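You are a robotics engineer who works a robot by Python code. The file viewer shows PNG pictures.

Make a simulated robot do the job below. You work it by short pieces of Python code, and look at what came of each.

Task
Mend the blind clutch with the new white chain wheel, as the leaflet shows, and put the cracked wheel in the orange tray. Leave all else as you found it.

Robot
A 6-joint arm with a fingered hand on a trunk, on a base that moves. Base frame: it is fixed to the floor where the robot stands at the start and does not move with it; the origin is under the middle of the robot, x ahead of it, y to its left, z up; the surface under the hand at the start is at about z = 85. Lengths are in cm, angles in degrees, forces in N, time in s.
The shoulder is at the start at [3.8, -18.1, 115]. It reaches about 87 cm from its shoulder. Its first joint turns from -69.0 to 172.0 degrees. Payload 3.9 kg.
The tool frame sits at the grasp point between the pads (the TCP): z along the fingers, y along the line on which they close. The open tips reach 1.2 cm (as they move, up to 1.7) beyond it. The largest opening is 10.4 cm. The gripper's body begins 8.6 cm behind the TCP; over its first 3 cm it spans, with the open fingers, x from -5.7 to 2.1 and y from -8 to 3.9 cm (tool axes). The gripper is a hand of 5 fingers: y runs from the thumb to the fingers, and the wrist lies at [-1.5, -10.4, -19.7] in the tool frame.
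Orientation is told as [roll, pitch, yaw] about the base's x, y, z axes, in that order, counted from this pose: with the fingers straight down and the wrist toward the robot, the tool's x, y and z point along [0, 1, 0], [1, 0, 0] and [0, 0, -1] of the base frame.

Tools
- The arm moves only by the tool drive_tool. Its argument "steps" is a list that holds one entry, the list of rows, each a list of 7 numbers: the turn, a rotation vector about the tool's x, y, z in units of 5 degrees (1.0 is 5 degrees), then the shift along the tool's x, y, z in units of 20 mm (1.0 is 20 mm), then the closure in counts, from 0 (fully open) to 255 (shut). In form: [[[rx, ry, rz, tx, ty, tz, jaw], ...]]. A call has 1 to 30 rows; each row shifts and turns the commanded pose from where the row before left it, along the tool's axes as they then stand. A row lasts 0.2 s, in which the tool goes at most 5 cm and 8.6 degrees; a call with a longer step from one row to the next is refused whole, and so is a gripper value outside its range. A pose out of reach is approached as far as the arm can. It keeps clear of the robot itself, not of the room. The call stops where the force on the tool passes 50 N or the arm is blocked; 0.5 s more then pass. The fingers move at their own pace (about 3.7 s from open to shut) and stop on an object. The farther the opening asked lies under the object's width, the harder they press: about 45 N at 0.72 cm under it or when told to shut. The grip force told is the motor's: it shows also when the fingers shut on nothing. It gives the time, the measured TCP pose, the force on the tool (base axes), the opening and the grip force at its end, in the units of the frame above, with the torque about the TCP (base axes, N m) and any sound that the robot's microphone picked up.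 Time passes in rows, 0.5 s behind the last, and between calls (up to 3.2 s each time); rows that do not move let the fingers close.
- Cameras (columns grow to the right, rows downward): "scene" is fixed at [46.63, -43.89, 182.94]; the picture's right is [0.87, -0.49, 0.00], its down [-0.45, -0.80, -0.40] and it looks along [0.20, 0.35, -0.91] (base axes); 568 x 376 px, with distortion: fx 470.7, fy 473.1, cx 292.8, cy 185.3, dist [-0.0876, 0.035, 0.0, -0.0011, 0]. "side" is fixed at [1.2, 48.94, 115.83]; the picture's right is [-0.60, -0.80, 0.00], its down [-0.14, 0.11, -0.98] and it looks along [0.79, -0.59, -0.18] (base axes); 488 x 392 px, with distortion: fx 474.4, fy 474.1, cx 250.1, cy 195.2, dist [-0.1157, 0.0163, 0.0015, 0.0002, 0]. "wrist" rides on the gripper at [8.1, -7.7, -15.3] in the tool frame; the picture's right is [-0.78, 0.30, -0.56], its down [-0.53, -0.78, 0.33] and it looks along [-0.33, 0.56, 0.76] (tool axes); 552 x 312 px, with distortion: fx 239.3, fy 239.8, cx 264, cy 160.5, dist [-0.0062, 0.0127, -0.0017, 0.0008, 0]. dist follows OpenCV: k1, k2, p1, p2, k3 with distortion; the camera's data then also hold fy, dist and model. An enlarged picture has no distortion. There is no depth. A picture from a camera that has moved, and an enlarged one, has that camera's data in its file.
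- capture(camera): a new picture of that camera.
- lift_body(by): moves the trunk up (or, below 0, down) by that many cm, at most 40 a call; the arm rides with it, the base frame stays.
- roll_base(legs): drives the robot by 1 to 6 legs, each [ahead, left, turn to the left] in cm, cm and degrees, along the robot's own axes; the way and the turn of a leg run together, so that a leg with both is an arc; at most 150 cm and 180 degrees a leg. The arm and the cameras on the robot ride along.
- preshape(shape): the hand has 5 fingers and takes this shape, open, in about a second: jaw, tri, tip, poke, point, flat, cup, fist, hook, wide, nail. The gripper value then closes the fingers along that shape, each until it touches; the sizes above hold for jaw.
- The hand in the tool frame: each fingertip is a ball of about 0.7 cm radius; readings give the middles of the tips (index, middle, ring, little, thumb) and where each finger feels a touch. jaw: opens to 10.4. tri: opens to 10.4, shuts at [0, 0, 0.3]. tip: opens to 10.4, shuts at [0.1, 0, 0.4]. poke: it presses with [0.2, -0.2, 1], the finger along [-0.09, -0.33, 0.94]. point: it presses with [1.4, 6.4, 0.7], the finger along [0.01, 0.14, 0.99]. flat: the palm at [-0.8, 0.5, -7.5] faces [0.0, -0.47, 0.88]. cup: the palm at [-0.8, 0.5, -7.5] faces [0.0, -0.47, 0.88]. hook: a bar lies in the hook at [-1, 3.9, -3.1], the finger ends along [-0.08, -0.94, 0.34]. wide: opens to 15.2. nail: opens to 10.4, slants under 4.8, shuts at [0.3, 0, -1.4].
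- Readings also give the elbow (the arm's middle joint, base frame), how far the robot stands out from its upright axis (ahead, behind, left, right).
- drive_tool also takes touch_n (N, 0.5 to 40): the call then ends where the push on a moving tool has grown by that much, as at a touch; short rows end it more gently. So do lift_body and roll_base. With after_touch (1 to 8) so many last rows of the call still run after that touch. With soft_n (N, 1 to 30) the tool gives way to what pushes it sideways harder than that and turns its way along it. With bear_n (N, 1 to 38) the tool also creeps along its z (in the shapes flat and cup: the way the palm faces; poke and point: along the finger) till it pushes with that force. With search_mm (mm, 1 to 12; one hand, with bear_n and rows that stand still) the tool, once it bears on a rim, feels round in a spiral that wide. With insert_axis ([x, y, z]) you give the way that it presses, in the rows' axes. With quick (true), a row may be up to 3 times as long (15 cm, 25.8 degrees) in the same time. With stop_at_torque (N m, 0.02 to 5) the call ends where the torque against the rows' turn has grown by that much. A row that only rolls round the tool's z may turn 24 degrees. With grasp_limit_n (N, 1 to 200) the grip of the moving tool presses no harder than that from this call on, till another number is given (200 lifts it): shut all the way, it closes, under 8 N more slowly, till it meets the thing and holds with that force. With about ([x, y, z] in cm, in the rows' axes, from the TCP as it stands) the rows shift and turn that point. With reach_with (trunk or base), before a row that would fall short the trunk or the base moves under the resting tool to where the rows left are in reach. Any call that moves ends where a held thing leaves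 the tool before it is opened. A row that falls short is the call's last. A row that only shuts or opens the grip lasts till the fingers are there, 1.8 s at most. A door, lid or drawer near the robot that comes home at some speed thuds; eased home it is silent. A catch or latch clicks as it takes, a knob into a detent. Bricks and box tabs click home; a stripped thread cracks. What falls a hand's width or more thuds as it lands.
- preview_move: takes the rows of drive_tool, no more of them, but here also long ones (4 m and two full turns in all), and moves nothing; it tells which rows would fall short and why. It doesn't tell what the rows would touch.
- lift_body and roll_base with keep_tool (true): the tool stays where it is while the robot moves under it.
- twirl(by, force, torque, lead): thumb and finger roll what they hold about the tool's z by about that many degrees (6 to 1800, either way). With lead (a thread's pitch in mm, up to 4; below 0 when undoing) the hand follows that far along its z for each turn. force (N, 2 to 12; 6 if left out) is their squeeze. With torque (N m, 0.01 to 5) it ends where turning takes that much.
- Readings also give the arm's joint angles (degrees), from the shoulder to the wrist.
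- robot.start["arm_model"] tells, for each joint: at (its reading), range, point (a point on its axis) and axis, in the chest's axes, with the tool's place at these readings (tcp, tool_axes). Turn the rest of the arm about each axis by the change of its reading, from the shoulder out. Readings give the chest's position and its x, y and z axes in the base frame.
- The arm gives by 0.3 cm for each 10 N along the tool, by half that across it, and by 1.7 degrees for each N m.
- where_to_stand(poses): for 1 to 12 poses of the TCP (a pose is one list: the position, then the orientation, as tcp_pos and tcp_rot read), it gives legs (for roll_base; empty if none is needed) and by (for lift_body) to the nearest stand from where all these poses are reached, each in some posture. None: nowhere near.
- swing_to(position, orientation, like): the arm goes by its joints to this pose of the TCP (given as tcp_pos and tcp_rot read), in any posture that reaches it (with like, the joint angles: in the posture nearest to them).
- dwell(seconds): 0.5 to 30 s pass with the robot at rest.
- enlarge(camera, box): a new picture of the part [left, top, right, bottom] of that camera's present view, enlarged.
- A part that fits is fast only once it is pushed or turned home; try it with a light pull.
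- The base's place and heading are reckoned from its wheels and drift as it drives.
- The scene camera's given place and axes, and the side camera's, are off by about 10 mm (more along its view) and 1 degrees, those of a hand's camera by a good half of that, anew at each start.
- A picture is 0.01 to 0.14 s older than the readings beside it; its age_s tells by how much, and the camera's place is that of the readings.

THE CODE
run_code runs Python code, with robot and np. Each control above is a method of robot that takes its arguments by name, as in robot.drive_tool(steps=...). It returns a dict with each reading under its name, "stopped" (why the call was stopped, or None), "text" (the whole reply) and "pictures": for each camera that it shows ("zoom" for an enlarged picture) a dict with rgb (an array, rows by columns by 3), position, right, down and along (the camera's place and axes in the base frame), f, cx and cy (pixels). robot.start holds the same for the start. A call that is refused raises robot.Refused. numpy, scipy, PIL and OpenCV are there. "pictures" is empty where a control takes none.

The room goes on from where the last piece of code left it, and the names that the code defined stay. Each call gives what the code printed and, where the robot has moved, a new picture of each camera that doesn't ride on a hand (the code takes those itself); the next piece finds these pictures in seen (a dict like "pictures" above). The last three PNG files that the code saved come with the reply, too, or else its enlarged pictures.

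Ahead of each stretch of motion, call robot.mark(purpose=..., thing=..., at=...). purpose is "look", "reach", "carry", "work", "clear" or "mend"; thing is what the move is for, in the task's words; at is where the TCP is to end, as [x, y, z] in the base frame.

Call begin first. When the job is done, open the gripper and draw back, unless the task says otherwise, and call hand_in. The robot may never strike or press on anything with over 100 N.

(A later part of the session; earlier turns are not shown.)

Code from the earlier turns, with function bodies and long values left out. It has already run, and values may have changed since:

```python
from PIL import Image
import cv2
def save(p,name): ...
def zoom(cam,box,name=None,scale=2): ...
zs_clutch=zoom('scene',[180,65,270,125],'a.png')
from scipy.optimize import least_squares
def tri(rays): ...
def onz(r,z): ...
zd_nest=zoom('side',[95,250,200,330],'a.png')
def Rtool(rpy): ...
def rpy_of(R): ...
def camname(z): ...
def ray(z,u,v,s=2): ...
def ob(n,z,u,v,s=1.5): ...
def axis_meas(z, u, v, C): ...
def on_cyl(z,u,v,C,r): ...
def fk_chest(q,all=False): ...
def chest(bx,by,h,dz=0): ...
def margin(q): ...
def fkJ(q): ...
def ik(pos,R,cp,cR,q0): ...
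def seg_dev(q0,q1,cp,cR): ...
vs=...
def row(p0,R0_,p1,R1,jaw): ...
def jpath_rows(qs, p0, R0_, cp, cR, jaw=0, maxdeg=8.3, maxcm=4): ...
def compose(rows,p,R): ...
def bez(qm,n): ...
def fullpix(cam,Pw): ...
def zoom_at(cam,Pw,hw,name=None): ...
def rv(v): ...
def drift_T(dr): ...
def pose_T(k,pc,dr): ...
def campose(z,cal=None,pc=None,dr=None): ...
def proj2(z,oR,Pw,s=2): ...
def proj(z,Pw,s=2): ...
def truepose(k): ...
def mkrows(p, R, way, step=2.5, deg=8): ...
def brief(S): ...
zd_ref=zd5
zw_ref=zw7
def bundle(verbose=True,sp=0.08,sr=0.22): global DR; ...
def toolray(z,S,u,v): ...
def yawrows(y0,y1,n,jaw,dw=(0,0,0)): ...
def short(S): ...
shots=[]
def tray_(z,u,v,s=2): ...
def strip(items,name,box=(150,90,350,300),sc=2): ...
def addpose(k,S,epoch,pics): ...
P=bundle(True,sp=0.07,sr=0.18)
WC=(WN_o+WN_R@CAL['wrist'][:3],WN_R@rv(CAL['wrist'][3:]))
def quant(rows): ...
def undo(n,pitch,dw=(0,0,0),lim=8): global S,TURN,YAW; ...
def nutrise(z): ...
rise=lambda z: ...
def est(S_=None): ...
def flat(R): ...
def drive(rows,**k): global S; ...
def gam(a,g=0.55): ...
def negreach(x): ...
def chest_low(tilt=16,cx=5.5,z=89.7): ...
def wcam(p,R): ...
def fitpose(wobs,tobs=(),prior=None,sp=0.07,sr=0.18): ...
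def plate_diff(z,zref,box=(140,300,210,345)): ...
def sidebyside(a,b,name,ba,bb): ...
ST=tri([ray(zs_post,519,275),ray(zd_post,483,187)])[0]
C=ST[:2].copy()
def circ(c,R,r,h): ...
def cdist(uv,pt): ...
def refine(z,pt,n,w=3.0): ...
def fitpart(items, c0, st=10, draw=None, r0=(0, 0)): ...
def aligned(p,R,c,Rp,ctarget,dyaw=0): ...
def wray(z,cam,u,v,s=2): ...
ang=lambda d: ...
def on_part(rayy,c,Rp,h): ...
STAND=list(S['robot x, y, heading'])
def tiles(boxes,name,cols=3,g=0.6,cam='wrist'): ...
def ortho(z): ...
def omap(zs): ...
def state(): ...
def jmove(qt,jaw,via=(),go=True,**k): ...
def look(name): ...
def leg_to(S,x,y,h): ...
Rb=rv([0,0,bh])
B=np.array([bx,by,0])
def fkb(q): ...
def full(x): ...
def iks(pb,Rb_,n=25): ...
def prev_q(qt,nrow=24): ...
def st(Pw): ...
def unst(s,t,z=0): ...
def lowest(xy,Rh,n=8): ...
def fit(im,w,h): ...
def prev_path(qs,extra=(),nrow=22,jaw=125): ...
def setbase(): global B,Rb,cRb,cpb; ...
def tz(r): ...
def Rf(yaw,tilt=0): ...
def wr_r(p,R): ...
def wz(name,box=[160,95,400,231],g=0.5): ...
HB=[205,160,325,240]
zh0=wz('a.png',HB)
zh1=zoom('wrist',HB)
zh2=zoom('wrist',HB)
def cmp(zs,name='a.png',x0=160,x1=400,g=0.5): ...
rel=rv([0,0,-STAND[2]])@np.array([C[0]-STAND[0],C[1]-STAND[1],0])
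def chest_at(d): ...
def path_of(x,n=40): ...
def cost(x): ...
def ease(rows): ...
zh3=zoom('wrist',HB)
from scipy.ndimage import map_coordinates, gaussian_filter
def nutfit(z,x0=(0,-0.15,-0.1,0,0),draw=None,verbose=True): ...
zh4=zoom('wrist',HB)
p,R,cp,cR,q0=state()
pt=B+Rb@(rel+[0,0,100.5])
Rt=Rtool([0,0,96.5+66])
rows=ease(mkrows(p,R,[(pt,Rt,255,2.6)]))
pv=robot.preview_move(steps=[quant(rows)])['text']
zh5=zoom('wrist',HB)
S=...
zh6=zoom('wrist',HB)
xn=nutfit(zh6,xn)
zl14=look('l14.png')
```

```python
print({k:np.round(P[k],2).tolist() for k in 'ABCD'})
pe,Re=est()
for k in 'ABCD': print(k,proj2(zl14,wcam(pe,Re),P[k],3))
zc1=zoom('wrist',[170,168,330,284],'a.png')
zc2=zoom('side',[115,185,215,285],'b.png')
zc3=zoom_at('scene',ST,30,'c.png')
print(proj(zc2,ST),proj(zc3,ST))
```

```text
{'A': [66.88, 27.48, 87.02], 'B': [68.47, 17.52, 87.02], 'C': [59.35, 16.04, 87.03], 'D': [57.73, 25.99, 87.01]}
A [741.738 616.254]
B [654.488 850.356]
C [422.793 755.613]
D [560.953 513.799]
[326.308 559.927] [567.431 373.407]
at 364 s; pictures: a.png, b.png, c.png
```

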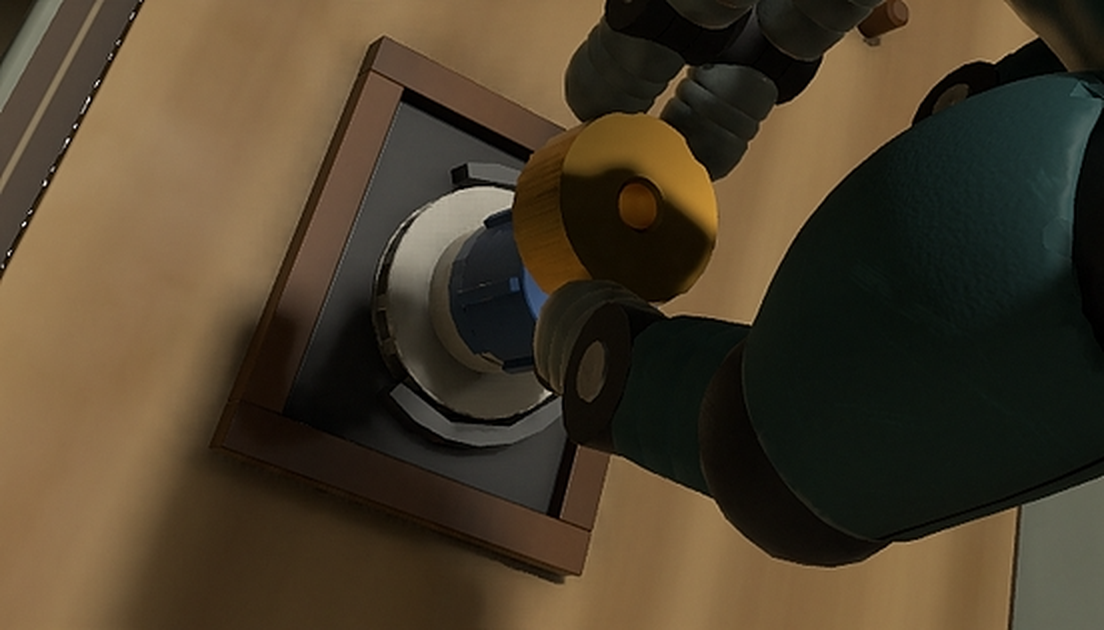

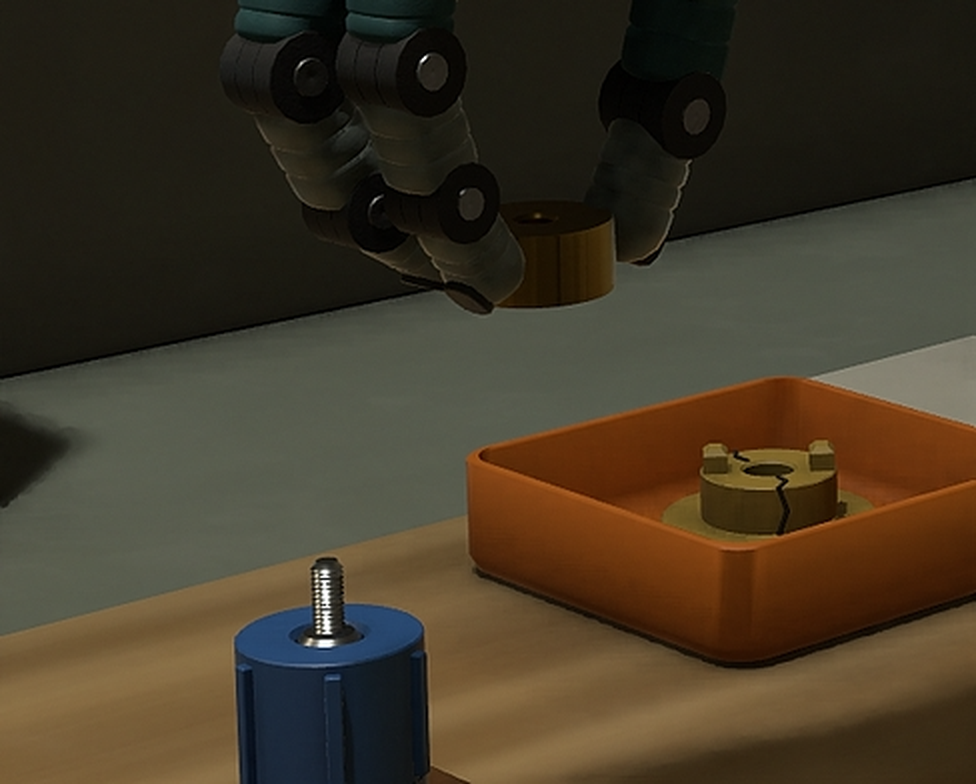

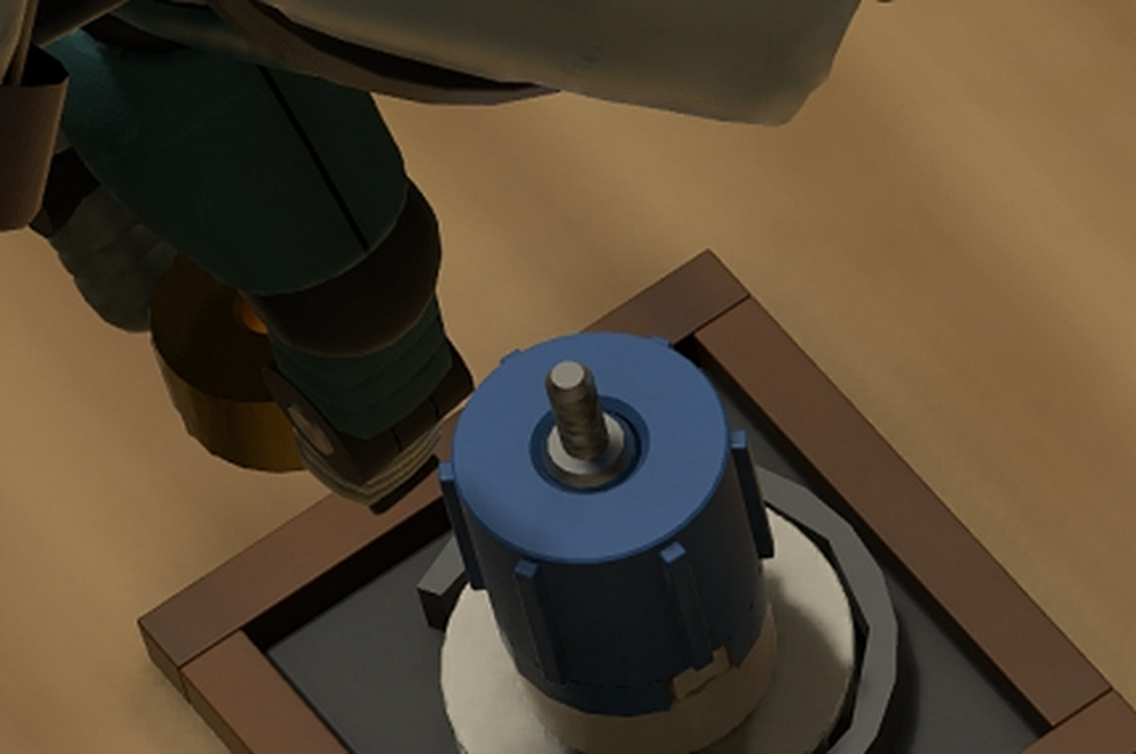

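```python
DR=np.zeros(3); p0,R0_=est()
obs=[('D',385,38),('C',211,445),('B',582,574)]
def f(x):
    Rz,t=drift_T(x[:3]); p=Rz@p0+t+[0,0,x[3]]; R=rv([x[4],x[5],0])@Rz@R0_
    return np.concatenate([proj2(zc1,wcam(p,R),P[k])-[u,v] for k,u,v in obs]+[[x[3]/0.08,x[4]/0.15,x[5]/0.15]])
s=least_squares(f,np.zeros(6)); print(s.x,s.fun.round(1)); DR=s.x[:3].copy()
pe,Re=est(); print(pe,rpy_of(Re))
nw,err=tri([wray(zc1,wcam(pe,Re),641,204),ray(zc2,537,217)]); print(nw,err,Re.T@(nw-pe),proj(zc3,nw))
c_,Rn=fitpart([(zc2,None,1.37,0,[(612,217),(560,201),(590,205),(540,236),(580,232)]),(zc2,None,1.38,-1.33,[(612,288),(520,306),(545,307),(590,300)]),
 (zc3,None,1.37,0,[(150,315),(158,280),(175,257),(195,388),(250,403)]),(zc3,None,1.38,-1.33,[(200,440),(240,465),(290,469)]),
 (zc1,wcam(pe,Re),1.37,0,[(625,113),(680,135),(717,215),(690,288),(560,190),(575,255),(575,135)]),(zc1,wcam(pe,Re),1.38,-1.33,[(513,210),(520,255),(519,175)])],nw)
print(Re.T@(c_-pe),Re.T@Rn[:,2])
```

```text
[-3.92  -2.419 -3.285 -0.1   -0.08   0.327] [-2.8 -3.   6.1  0.3 -4.4  2.6 -1.3 -0.5  2.2]
[ 59.477  19.338 100.563] [ 0.05   0.002 95.153]
[ 59.462  19.167 100.639] [0.08, 0.08] [ 0.031 -0.169 -0.076] [275.92  299.779]
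part [ 59.436  19.176 100.616] tilt [ 0.841 -1.55 ] res [-3.4  0.4  2.5 -1.   0.  -2.7 -0.7 -0.5  0.4 -5.4 -2.5  0.2 -4.3 -0.2 -7.1 -5.6 -1.9  2.8 -2.7 -4.7 -4.6  9.8  9.4  6.   6.2  6.8  5.7]
[ 0.056 -0.158 -0.054] [ 0.029 -0.012 -1.   ]
at 364 s; pictures: none, as the robot has not moved
```

```python
im=cv2.resize(gam(zc1['rgb'],0.5),None,fx=8,fy=8,interpolation=cv2.INTER_CUBIC)
Image.fromarray(np.hstack([im[(v-35)*4:(v+35)*4,(u-35)*4:(u+35)*4] for k,u,v in obs])).resize((1680,560)).save('a.png')
```

```text
at 364 s; pictures: a.png
```

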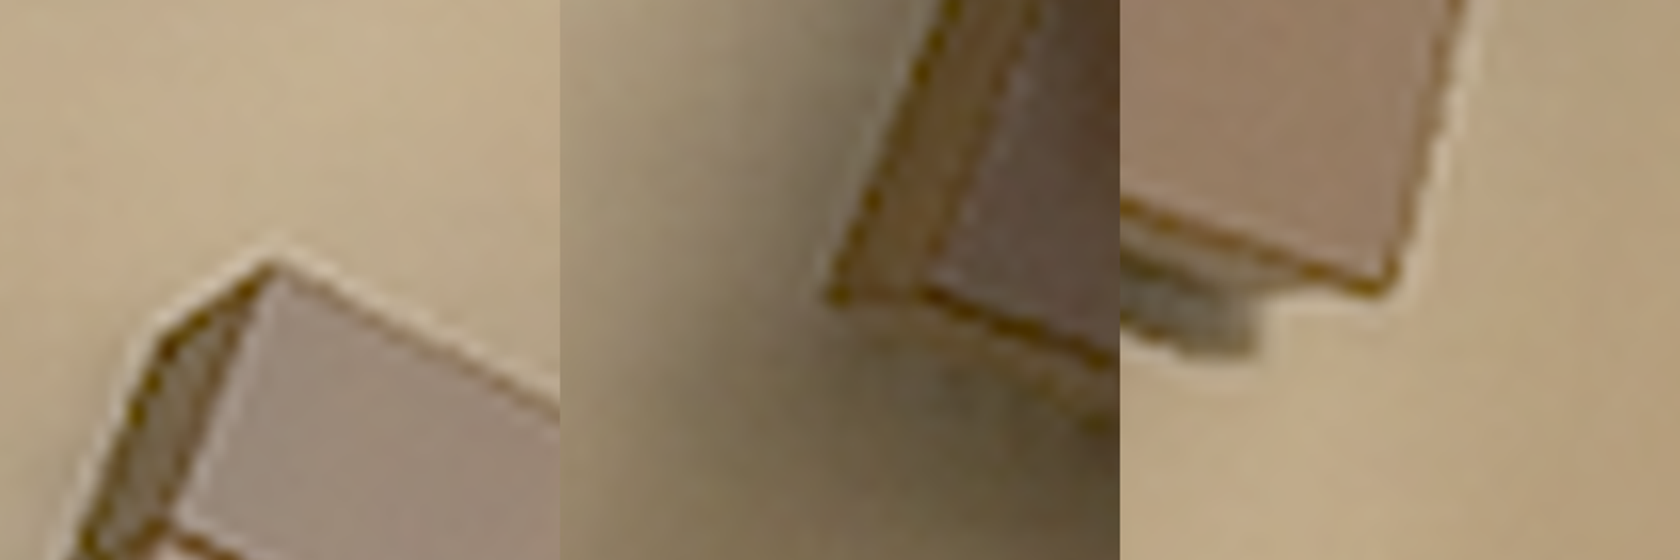

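```python
obs=[('D',384,35.3),('C',221.5,446),('B',580.3,575.7)]
s=least_squares(f,np.zeros(6)); print(s.x,s.fun.round(1)); DR=s.x[:3].copy()
pe,Re=fitpose([(zc1,P[k],u,v) for k,u,v in obs])
nw,err=tri([wray(zc1,wcam(pe,Re),641,204),ray(zc2,537,217)]); print(nw,err,Re.T@(nw-pe),proj(zc3,nw))
c_,Rn=fitpart([(zc2,None,1.37,0,[(612,217),(560,201),(590,205),(540,236),(580,232)]),(zc2,None,1.38,-1.33,[(612,288),(520,306),(545,307),(590,300)]),
 (zc3,None,1.37,0,[(150,315),(158,280),(175,257),(195,388),(250,403)]),(zc3,None,1.38,-1.33,[(200,440),(240,465),(290,469)]),
 (zc1,wcam(pe,Re),1.37,0,[(625,113),(680,135),(717,215),(690,288),(560,190),(575,255),(575,135)]),(zc1,wcam(pe,Re),1.38,-1.33,[(513,210),(520,255),(519,175)])],nw)
NT=Re.T@(c_-pe); print(NT,Re.T@Rn[:,2])
p,R,cp,cR,q=state(); Rz,t=drift_T(DR)
for yaw in range(102,-80,-15):
    q,e=ik(Rz.T@(np.array([*C,93.6])-t),Rz.T@Rtool([0,0,yaw]),cp,cR,q); print(yaw,q.round(0),round(e,2),margin(q).min().round(0))
```

```text
[-4.075 -2.472 -3.498 -0.068 -0.004  0.027] [ 0.1  0.5  0.   0.  -0.3 -0.4 -0.8 -0.   0.2]
pose [ 59.318  19.281 100.516] [ 0.089  0.012 94.941] corr [-0.004 -0.003 -0.046 -0.013  0.038  0.   ] res [ 0.1  0.6  0.1 -0.  -0.4 -0.4]
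[ 59.344  19.165 100.619] [0.01, 0.01] [-0.016 -0.119 -0.102] [267.153 305.329]
part [ 59.374  19.174 100.605] tilt [-0.8   -0.346] res [-2.  -0.2  3.3 -0.2 -0.2  1.6  0.7  0.4  0.8 -0.5  0.2  0.9 -0.8  0.7  0.4  0.3  1.8  2.3  0.8  1.1  0.2  0.   0.4 -0.9 -0.3  0.5 -0.4]
[-0.046 -0.112 -0.089] [ 0.006  0.014 -1.   ]
102 [  36.   19.    0.   81.   54. -103.  -63.] 0.0 12.0
87 [ 30.  19.   0.  89.  50. -97. -49.] 0.0 18.0
72 [ 26.  18.   0.  96.  43. -91. -35.] 0.0 24.0
57 [ 23.  15.   0. 100.  32. -88. -21.] 0.0 27.0
42 [ 21.  11.   0. 102.  18. -86.  -9.] 0.0 29.0
27 [ 20.   6.   0. 102.   4. -85.   3.] 0.01 29.0
12 [ 21.   0.   0. 100. -10. -85.  14.] 0.0 23.0
-3 [ 22.  -4.   0.  97. -23. -86.  27.] 0.01 19.0
-18 [ 24.  -7.   0.  91. -33. -88.  41.] 0.01 16.0
-33 [ 27.  -9.   0.  85. -41. -92.  55.] 0.01 14.0
-48 [ 31.  -9.   0.  78. -45. -98.  70.] 0.01 14.0
-63 [  36.   -9.    0.   70.  -46. -105.   85.] 0.01 10.0
-78 [  41.   -9.    0.   61.  -44. -112.  100.] 0.01 3.0
at 364 s; pictures: none, as the robot has not moved
```

```python
c_=(c_+nw)/2
pt,Rt=aligned(pe,Re,c_,Rn,[*C,95.4],dyaw=6); print(pt,rpy_of(Rt))
rows=mkrows(pe,Re,[(pt+[-0.5,-0.35,1.3],Rt,255,1.2),(pt,Rt,255,0.5)])
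robot.mark(purpose='carry',thing='brass thumb nut',at=[float(x) for x in Rz.T@(np.array([*C,93.9])-t)])
drive(rows); print(S['stopped'])
SB=[105,225,187,291]
def views(tag=''):
    global vw,vs,vc
    vw=zoom('wrist',[160,145,340,290],'a.png'); vs=zoom('side',SB); vc=zoom_at('scene',ST,30)
    for z,nm in ((vs,'b.png'),(vc,'c.png')): Image.fromarray(gam(z['rgb'],0.6)).resize((z['rgb'].shape[1]*2,z['rgb'].shape[0]*2),Image.LANCZOS).save(nm)
    pe,Re=est(); print(pe,rpy_of(Re),{k:proj2(vw,wcam(pe,Re),P[k]).round(1).tolist() for k in 'BCD'})
views()
```

```text
[63.114 21.847 95.306] [  0.365  -0.815 100.939]
clock: 366.0
tcp_pos: [67.27, 24.43, 95.4]
tcp_rot: [0.3, -1.1, 104.1]
ft_force: [0.6, -0.2, -0.8]
moment: [-0.02, -0.01, -0.02]
width: 2.02
gripper_force: 7.1
fingertips: [[0.86, 1.58, 0.4], [-0.91, 1.53, 0.45], [-2.53, -0.4, -6.58], [-3.68, -0.63, -7.11], [0.02, -1.89, 0.35]]
touch: [[0.56, 1.15, 0.44], [-0.64, 1.12, 0.33], -, -, [-0.06, -1.49, 0.34]]
joint angles: [36.0, 20.1, 0.0, 84.0, 56.5, -104.4, -59.5]
joints allow a turn about the tool's z of: [180.0, -20.0]
None
[63.201 21.745 95.412] [  0.304  -1.051 100.603] {'B': [499.3, 621.0], 'C': [123.4, 445.1], 'D': [351.9, 59.3]}
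at 366 s; pictures: scene, side, a.png, b.png, c.png
```

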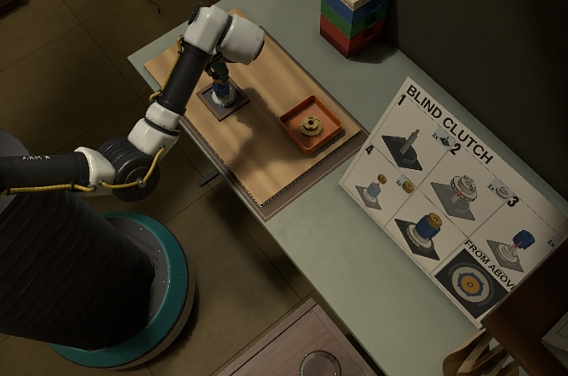

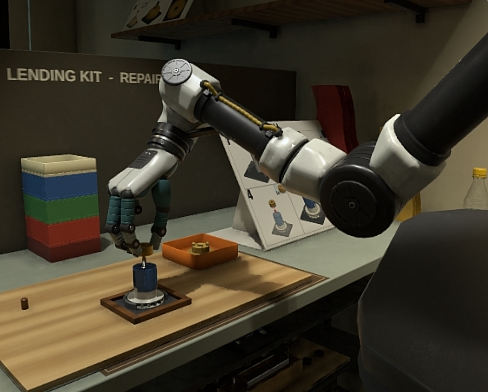

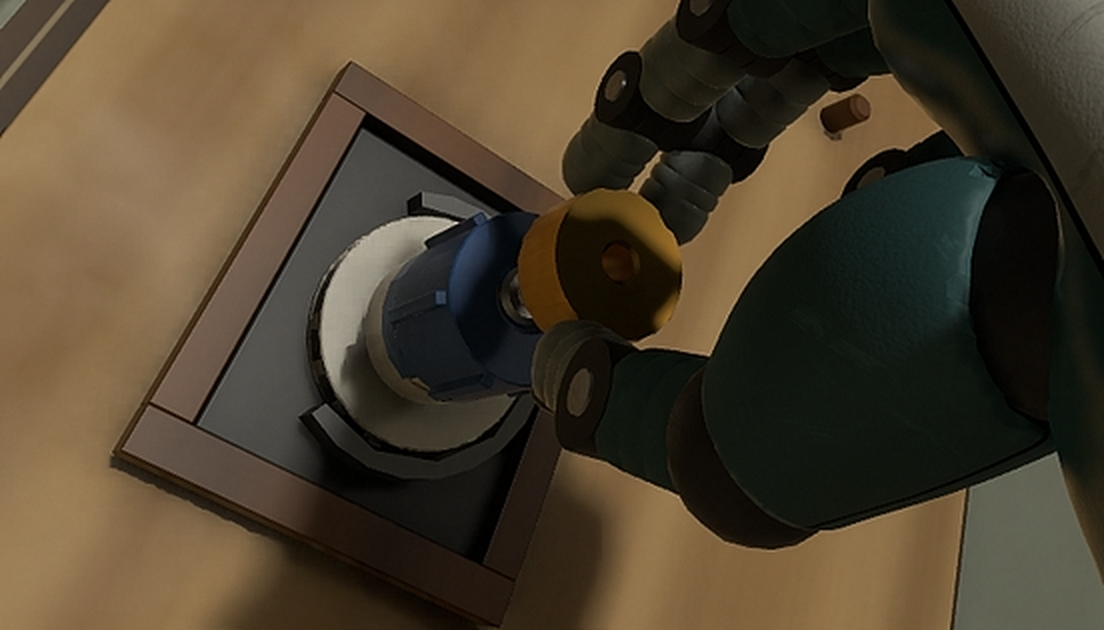

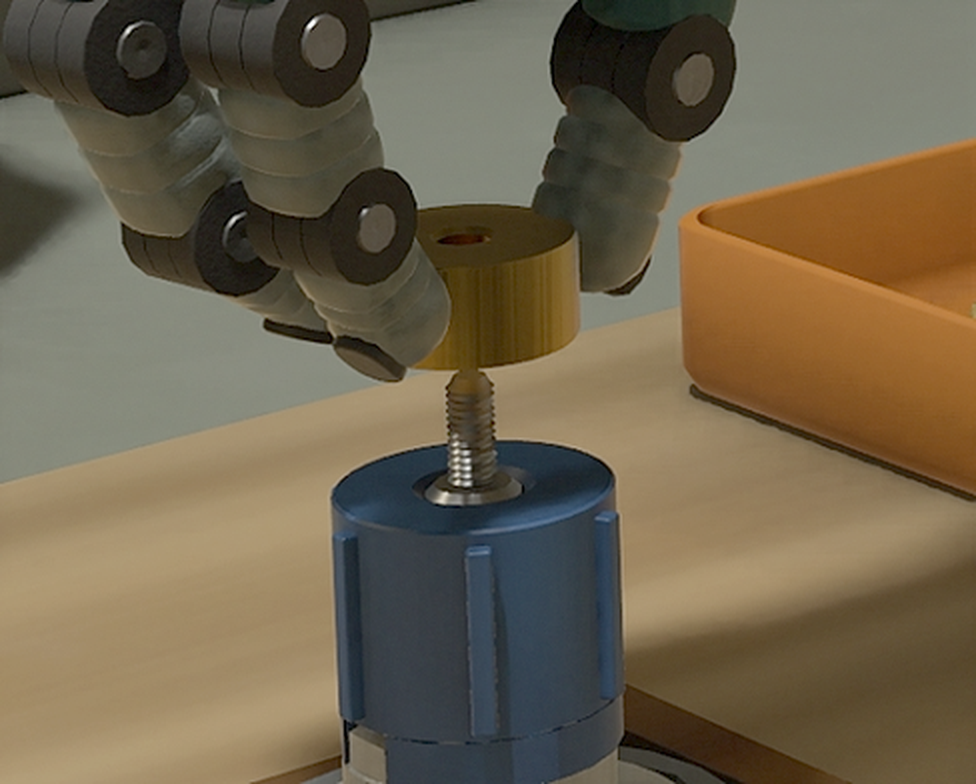

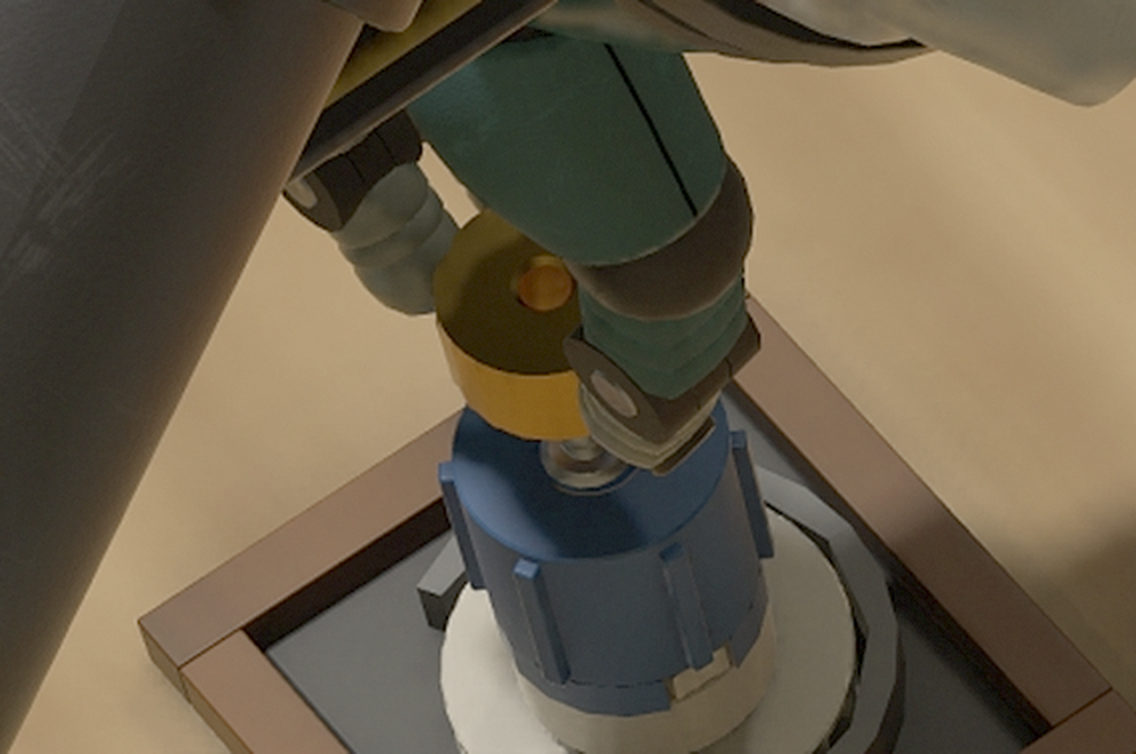

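```python
nw,err=tri([ray(vs,464,236),ray(vc,543,282)]); print(nw,err,nw[:2]-C)
c_,Rn=fitpart([(vs,None,1.37,0,[(577,235),(470,205),(520,208),(430,207),(470,267),(540,257)]),(vs,None,1.38,-1.33,[(580,332),(430,370),(480,370),(540,360)]),
 (vc,None,1.37,0,[(434,290),(445,250),(470,218),(460,345),(510,372),(550,375)]),(vc,None,1.38,-1.33,[(490,420),(520,435),(555,440)])],nw)
print(c_[:2]-C, proj(vs,ST),proj(vs,[*C,95.4]),proj(vc,[*C,95.4]))
```

```text
[63.173 21.752 95.422] [0.01, 0.01] [0.005 0.013]
part [63.206 21.738 95.429] tilt [0.736 0.017] res [-3.8 -0.1  0.   0.7 -2.1 -0.4  0.5  0.3  1.3  1.1 -0.1  3.9 -0.  -0.9  0.4  0.8 -0.7  0.1  1.3]
[ 0.038 -0.001] [469.074 374.042] [464.342 237.005] [543.327 285.202]
at 366 s; pictures: none, as the robot has not moved
```

```python
pe,Re=est()
rows=mkrows(pe,Re,[(pe+[-0.02,0,-1.1],None,255,0.2),(pe+[-0.02,0,-1.65],None,255,0.08)])
drive(rows,touch_n=2.5); print(S['stopped']); views()
```

```text
clock: 368.8
tcp_pos: [67.09, 24.39, 93.77]
tcp_rot: [0.3, -1.1, 104.1]
ft_force: [-0.1, 0.1, -0.3]
moment: [-0.03, 0.03, 0.0]
width: 2.02
gripper_force: 6.6
fingertips: [[0.86, 1.58, 0.4], [-0.91, 1.53, 0.45], [-2.53, -0.4, -6.58], [-3.68, -0.63, -7.11], [0.02, -1.89, 0.35]]
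touch: [[0.54, 1.07, 0.4], [-0.52, 1.1, 0.29], -, -, [0.05, -1.48, 0.34]]
joint angles: [34.9, 19.8, 0.0, 82.7, 55.7, -102.8, -61.3]
joints allow a turn about the tool's z of: [180.0, -20.0]
None
[63.13  21.724 93.707] [  0.308  -1.018 100.635] {'B': [539.8, 626.9], 'C': [145.6, 440.1], 'D': [380.9, 36.2]}
at 369 s; pictures: scene, side, a.png, b.png, c.png
```

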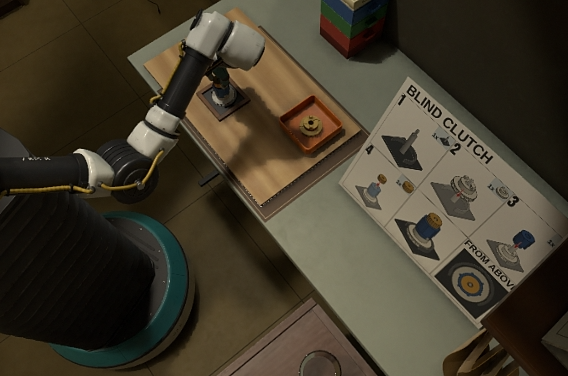

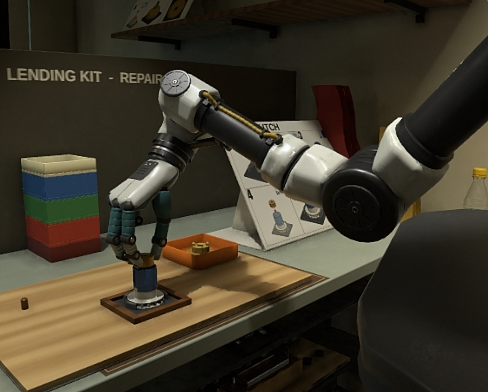

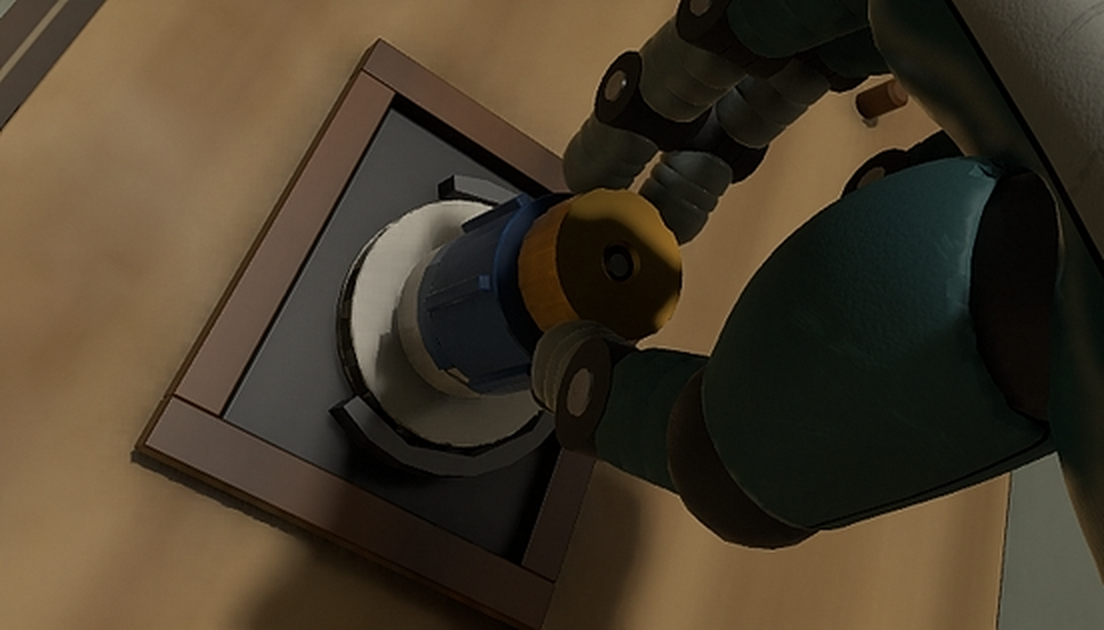

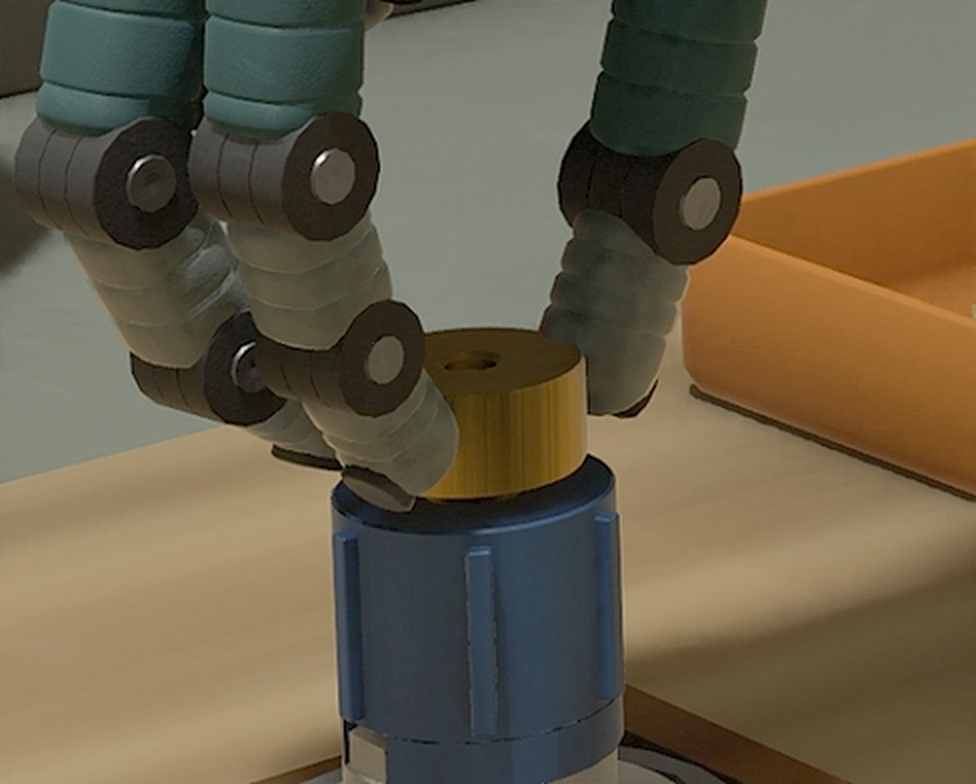

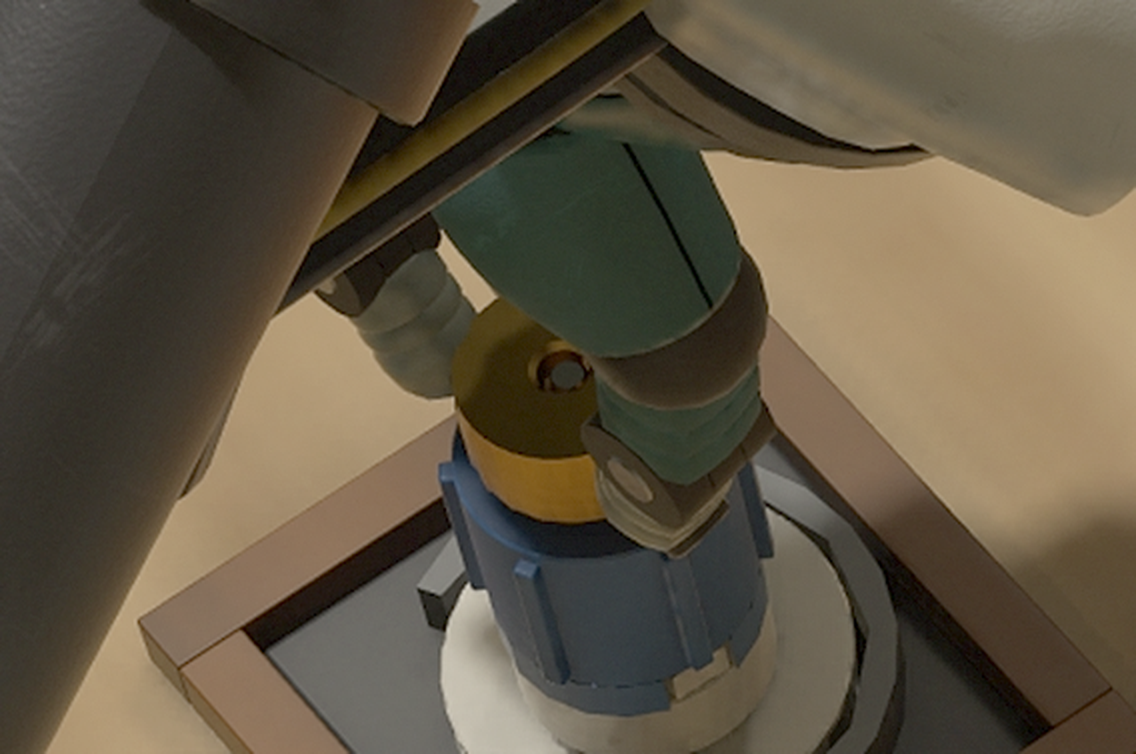

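```python
print(tri([ray(vs,470,361),ray(vc,562,365)]))
drive([[0,0,0,0,0,0.02,255]]*7,touch_n=2.0); print(S['stopped'])
NB=[105,235,187,301]
def sv(name=None):
    z=zoom('side',SB)
    if name: Image.fromarray(gam(z['rgb'],0.6)).resize((z['rgb'].shape[1]*2,z['rgb'].shape[0]*2),Image.LANCZOS).save(name)
    return z
v1=sv('a.png')
from scipy.ndimage import gaussian_filter1d
def nut_top(z,zg=93.7):
    # fit height of the nut's far top rim in the side view
    o=campose(z)[0]; a0=np.arctan2(C[1]-o[1],C[0]-o[0]); an=a0+np.radians(np.arange(-28,12,2.)); zs_=np.arange(zg-0.45,zg+0.45,0.005); L=np.log(z['rgb'].astype(float)+4); prof=[]
    for h in zs_:
        uv=(proj2(z,campose(z),np.c_[C[0]+1.37*np.cos(an),C[1]+1.37*np.sin(an),h+0*an])+0.5)/2-0.5
        prof.append([map_coordinates(z['rgb'][...,c].astype(float),[uv[:,1],uv[:,0]],order=1).mean() for c in range(3)])
    g=np.linalg.norm(gaussian_filter1d(np.array(prof),3,axis=0,order=1),axis=1); return round(float(zs_[g.argmax()]),3)
print('ref',nut_top(zd_nest),nut_top(zd_ref),'before',nut_top(vs),'now',nut_top(v1),'undoing',[(t,nut_top(z,93.9)) for t,z in shots])
```

```text
(array([63.128, 21.743, 93.8  ]), [0.01, 0.01])
clock: 370.6
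tcp_pos: [66.97, 24.44, 93.48]
tcp_rot: [0.2, -1.1, 104.1]
ft_force: [1.1, 0.2, 0.9]
moment: [0.01, -0.01, -0.03]
width: 2.02
gripper_force: 7.2
fingertips: [[0.86, 1.58, 0.4], [-0.91, 1.53, 0.45], [-2.53, -0.4, -6.58], [-3.68, -0.63, -7.11], [0.02, -1.89, 0.35]]
touch: [[0.57, 1.1, 0.43], [-0.61, 1.09, 0.3], -, -, [-0.02, -1.52, 0.28]]
joint angles: [34.8, 19.6, 0.0, 82.3, 55.5, -102.4, -61.6]
joints allow a turn about the tool's z of: [180.0, -20.0]
None
ref 93.545 93.545 before 93.795 now 93.495 undoing [(300, 93.7), (450, 93.665), (600, 93.7), (750, 93.745), (900, 93.79), (1050, 93.82), (1200, 93.865), (1350, 93.905), (1500, 93.925), (1650, 94.015), (1800, 93.94)]
at 371 s; pictures: scene, side, a.png
```

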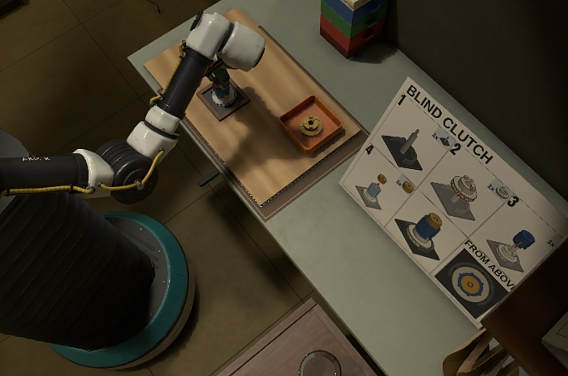

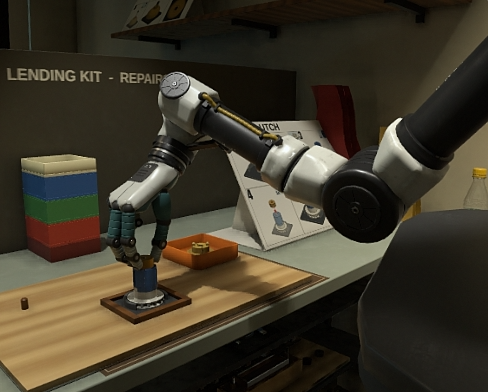

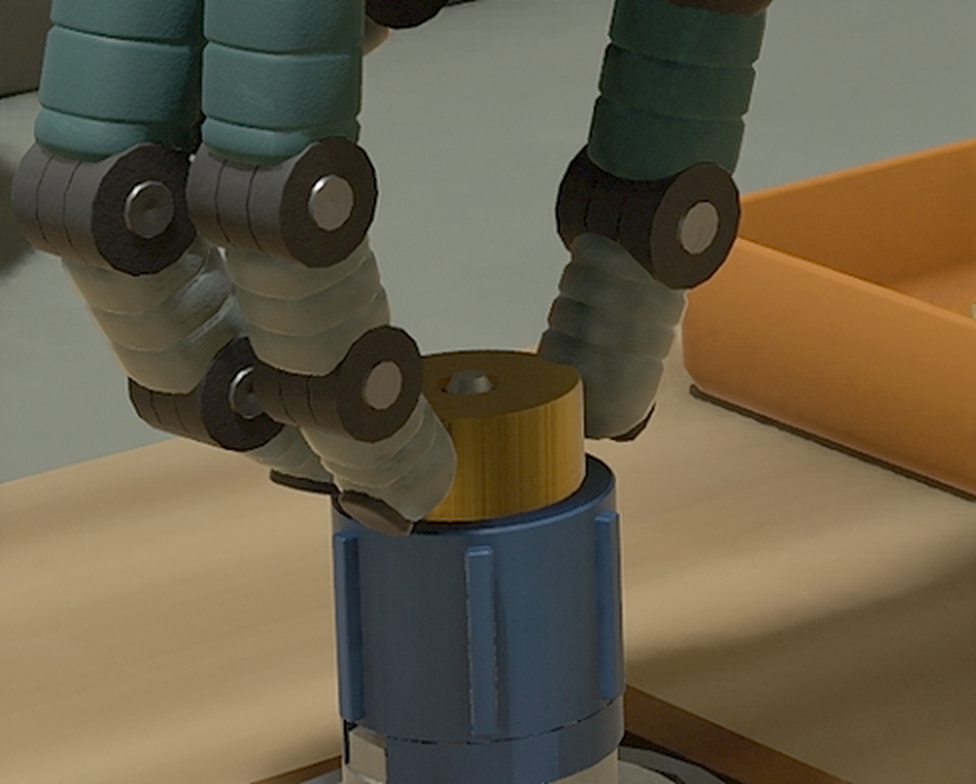

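```python
pe,Re=est()
def turn_way(p,R,c,dyaw,dz,jaw,n,dxy=(0,0)):
    return [(c+rv([0,0,dyaw*i/n])@(p-c)+np.array([*dxy,dz])*i/n,rv([0,0,dyaw*i/n])@R,jaw,5) for i in range(1,n+1)]
NT=np.array([-0.03,-0.115,-0.09])
p1=pe+[0.06,-0.01,0.46]; c1=p1+Re@NT
way=[(p1,Re,255,0.16)]+turn_way(p1,Re,c1,-148,-0.07,255,19)
rows=mkrows(pe,Re,way,deg=8.3); print(len(rows))
robot.mark(purpose='work',thing='brass thumb nut',at=[float(x) for x in Rz.T@(np.array([*C,93.5])-t)])
drive(rows); print(S['stopped']); v2=sv('a.png'); print(nut_top(v2,93.85))
```

```text
22
clock: 375.4
tcp_pos: [67.23, 24.32, 93.79]
tcp_rot: [0.1, -1.0, -43.5]
ft_force: [-0.4, 0.0, -0.2]
moment: [0.01, -0.01, 0.0]
width: 1.98
gripper_force: 6.8
fingertips: [[1.02, 1.53, 0.38], [-0.79, 1.71, 0.43], [-2.53, -0.4, -6.58], [-3.68, -0.63, -7.11], [0.02, -1.89, 0.35]]
touch: [[0.74, 1.09, 0.37], [-0.59, 1.14, 0.44], -, -, [0.02, -1.36, 0.36]]
joint angles: [30.8, -9.5, 0.0, 78.8, -46.2, -97.6, 68.7]
joints allow a turn about the tool's z of: [40.0, -170.0]
None
93.83
at 375 s; pictures: scene, side, a.png
```

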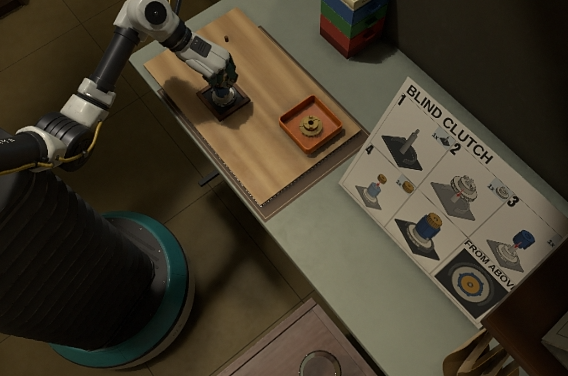

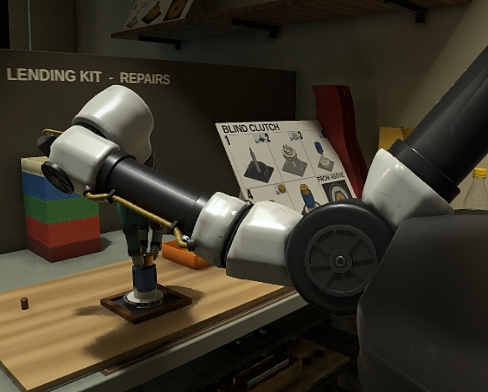

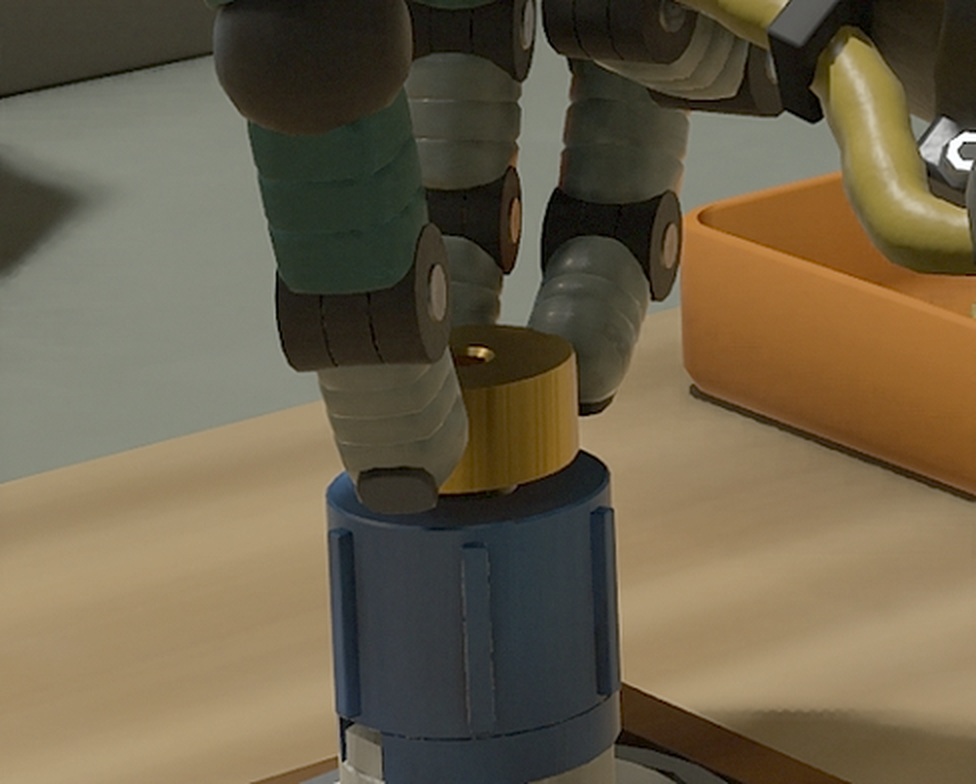

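```python
pcm,Rcm=way[-1][0],way[-1][1]; ccm=pcm+Rcm@NT
print(est()[0]-pcm)
way=turn_way(pcm,Rcm,ccm,148,0,158,19)
def fastrows(p,R,c,dyaw,dz,jaw,n,dxy=(0,0)):
    rows=[]
    for w in turn_way(p,R,c,dyaw,dz,jaw,n,dxy):
        rows.append([float(x) for x in row(p,R,w[0],w[1],jaw)]); p,R=w[0],w[1]
    return rows,p,R
# level the hand while opening, so that the strokes are pure rolls
Rl=Rtool([0,0,rpy_of(Rcm)[2]]); pl=ccm-Rl@NT
rows=[[float(x) for x in row(pcm,Rcm,pcm,Rcm,158)],[float(x) for x in row(pcm,Rcm,pl,Rl,158)]]
r2,p2,R2=fastrows(pl,Rl,ccm,149,0,158,8)
print(np.round(r2[0],3))
try:
    drive(rows+r2); pcm,Rcm=p2,R2; print(S['stopped']); v3=sv('a.png'); print(nut_top(v3,93.75), est()[0]-pcm)
except robot.Refused as e: print('refused',e)
```

```text
[ 0.125 -0.012 -0.075]
[  0.      0.     -3.725   0.018  -0.008   0.    158.   ]
clock: 379.4
tcp_pos: [67.05, 24.42, 93.84]
tcp_rot: [0.1, -0.1, 105.4]
ft_force: [-0.2, 0.1, -0.1]
moment: [-0.01, 0.01, -0.02]
width: 3.92
gripper_force: 0.1
fingertips: [[0.89, 2.67, 0.37], [-0.8, 2.63, 0.43], [-2.43, -0.7, -5.64], [-3.66, -0.81, -6.27], [0.04, -2.84, 0.25]]
joint angles: [35.8, 19.2, 0.0, 81.7, 54.7, -103.8, -62.7]
joints allow a turn about the tool's z of: [180.0, -20.0]
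None
93.505 [ 0.088 -0.017 -0.049]
at 379 s; pictures: scene, side, a.png
```

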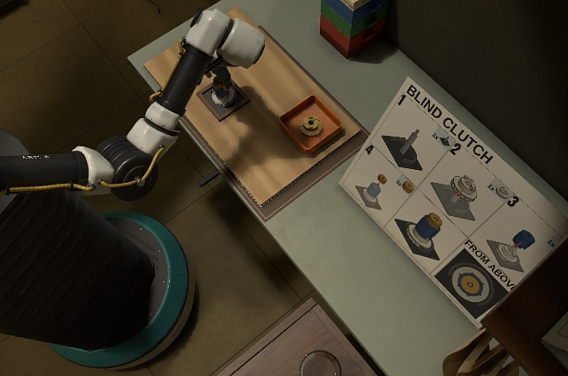

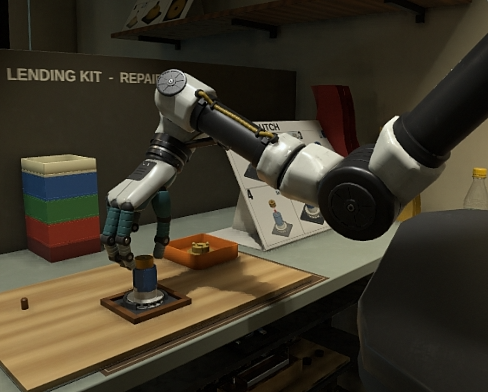

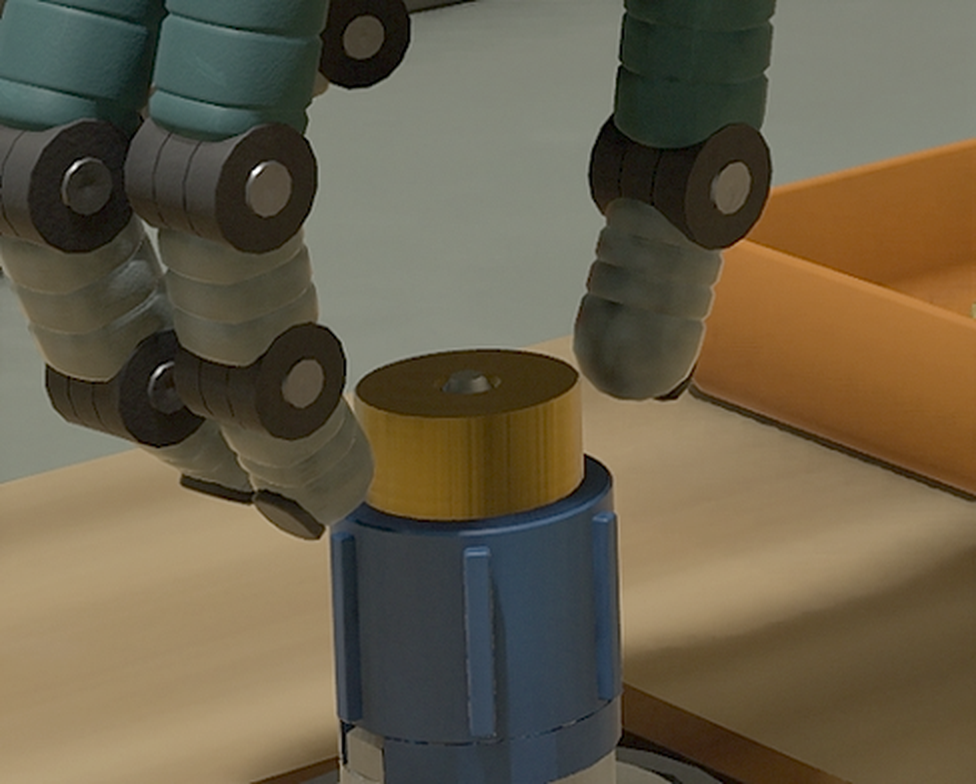

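```python
now1=zoom('side',[95,250,200,330]); now2=zoom('wrist',HB); now3=zoom_at('scene',ST,25)
def crop_at(z,Pw,hw_cm,cam=None,size=520,g=0.55):
    cam=cam or campose(z); uv=(proj2(z,cam,Pw)+0.5)/2-0.5; d=(np.array(Pw)-cam[0])@cam[1][:,2]; k=size/(2*hw_cm*z['f']/d)
    M=np.array([[k,0,size/2-k*uv[0]],[0,k,size/2-k*uv[1]]]); return cv2.warpAffine(gam(z['rgb'],g),M,(size,size),flags=cv2.INTER_CUBIC)
pe,Re=est(); Pn=[*C,93.0]
top=np.hstack([crop_at(zd_ref,Pn,2),crop_at(zw_ref,Pn,2.2),crop_at(zs_clutch,Pn,2.2)])
bot=np.hstack([crop_at(v3,Pn,2),crop_at(now2,Pn,2.2,wcam(pe,Re)),crop_at(now3,Pn,2.2)])
Image.fromarray(np.vstack([top,bot])).save('a.png')
zlf=zoom('side',[255,175,365,245],'b.png'); zlf2=zoom('scene',[345,140,465,270],'c.png')
```

```text
at 379 s; pictures: a.png, b.png, c.png
```

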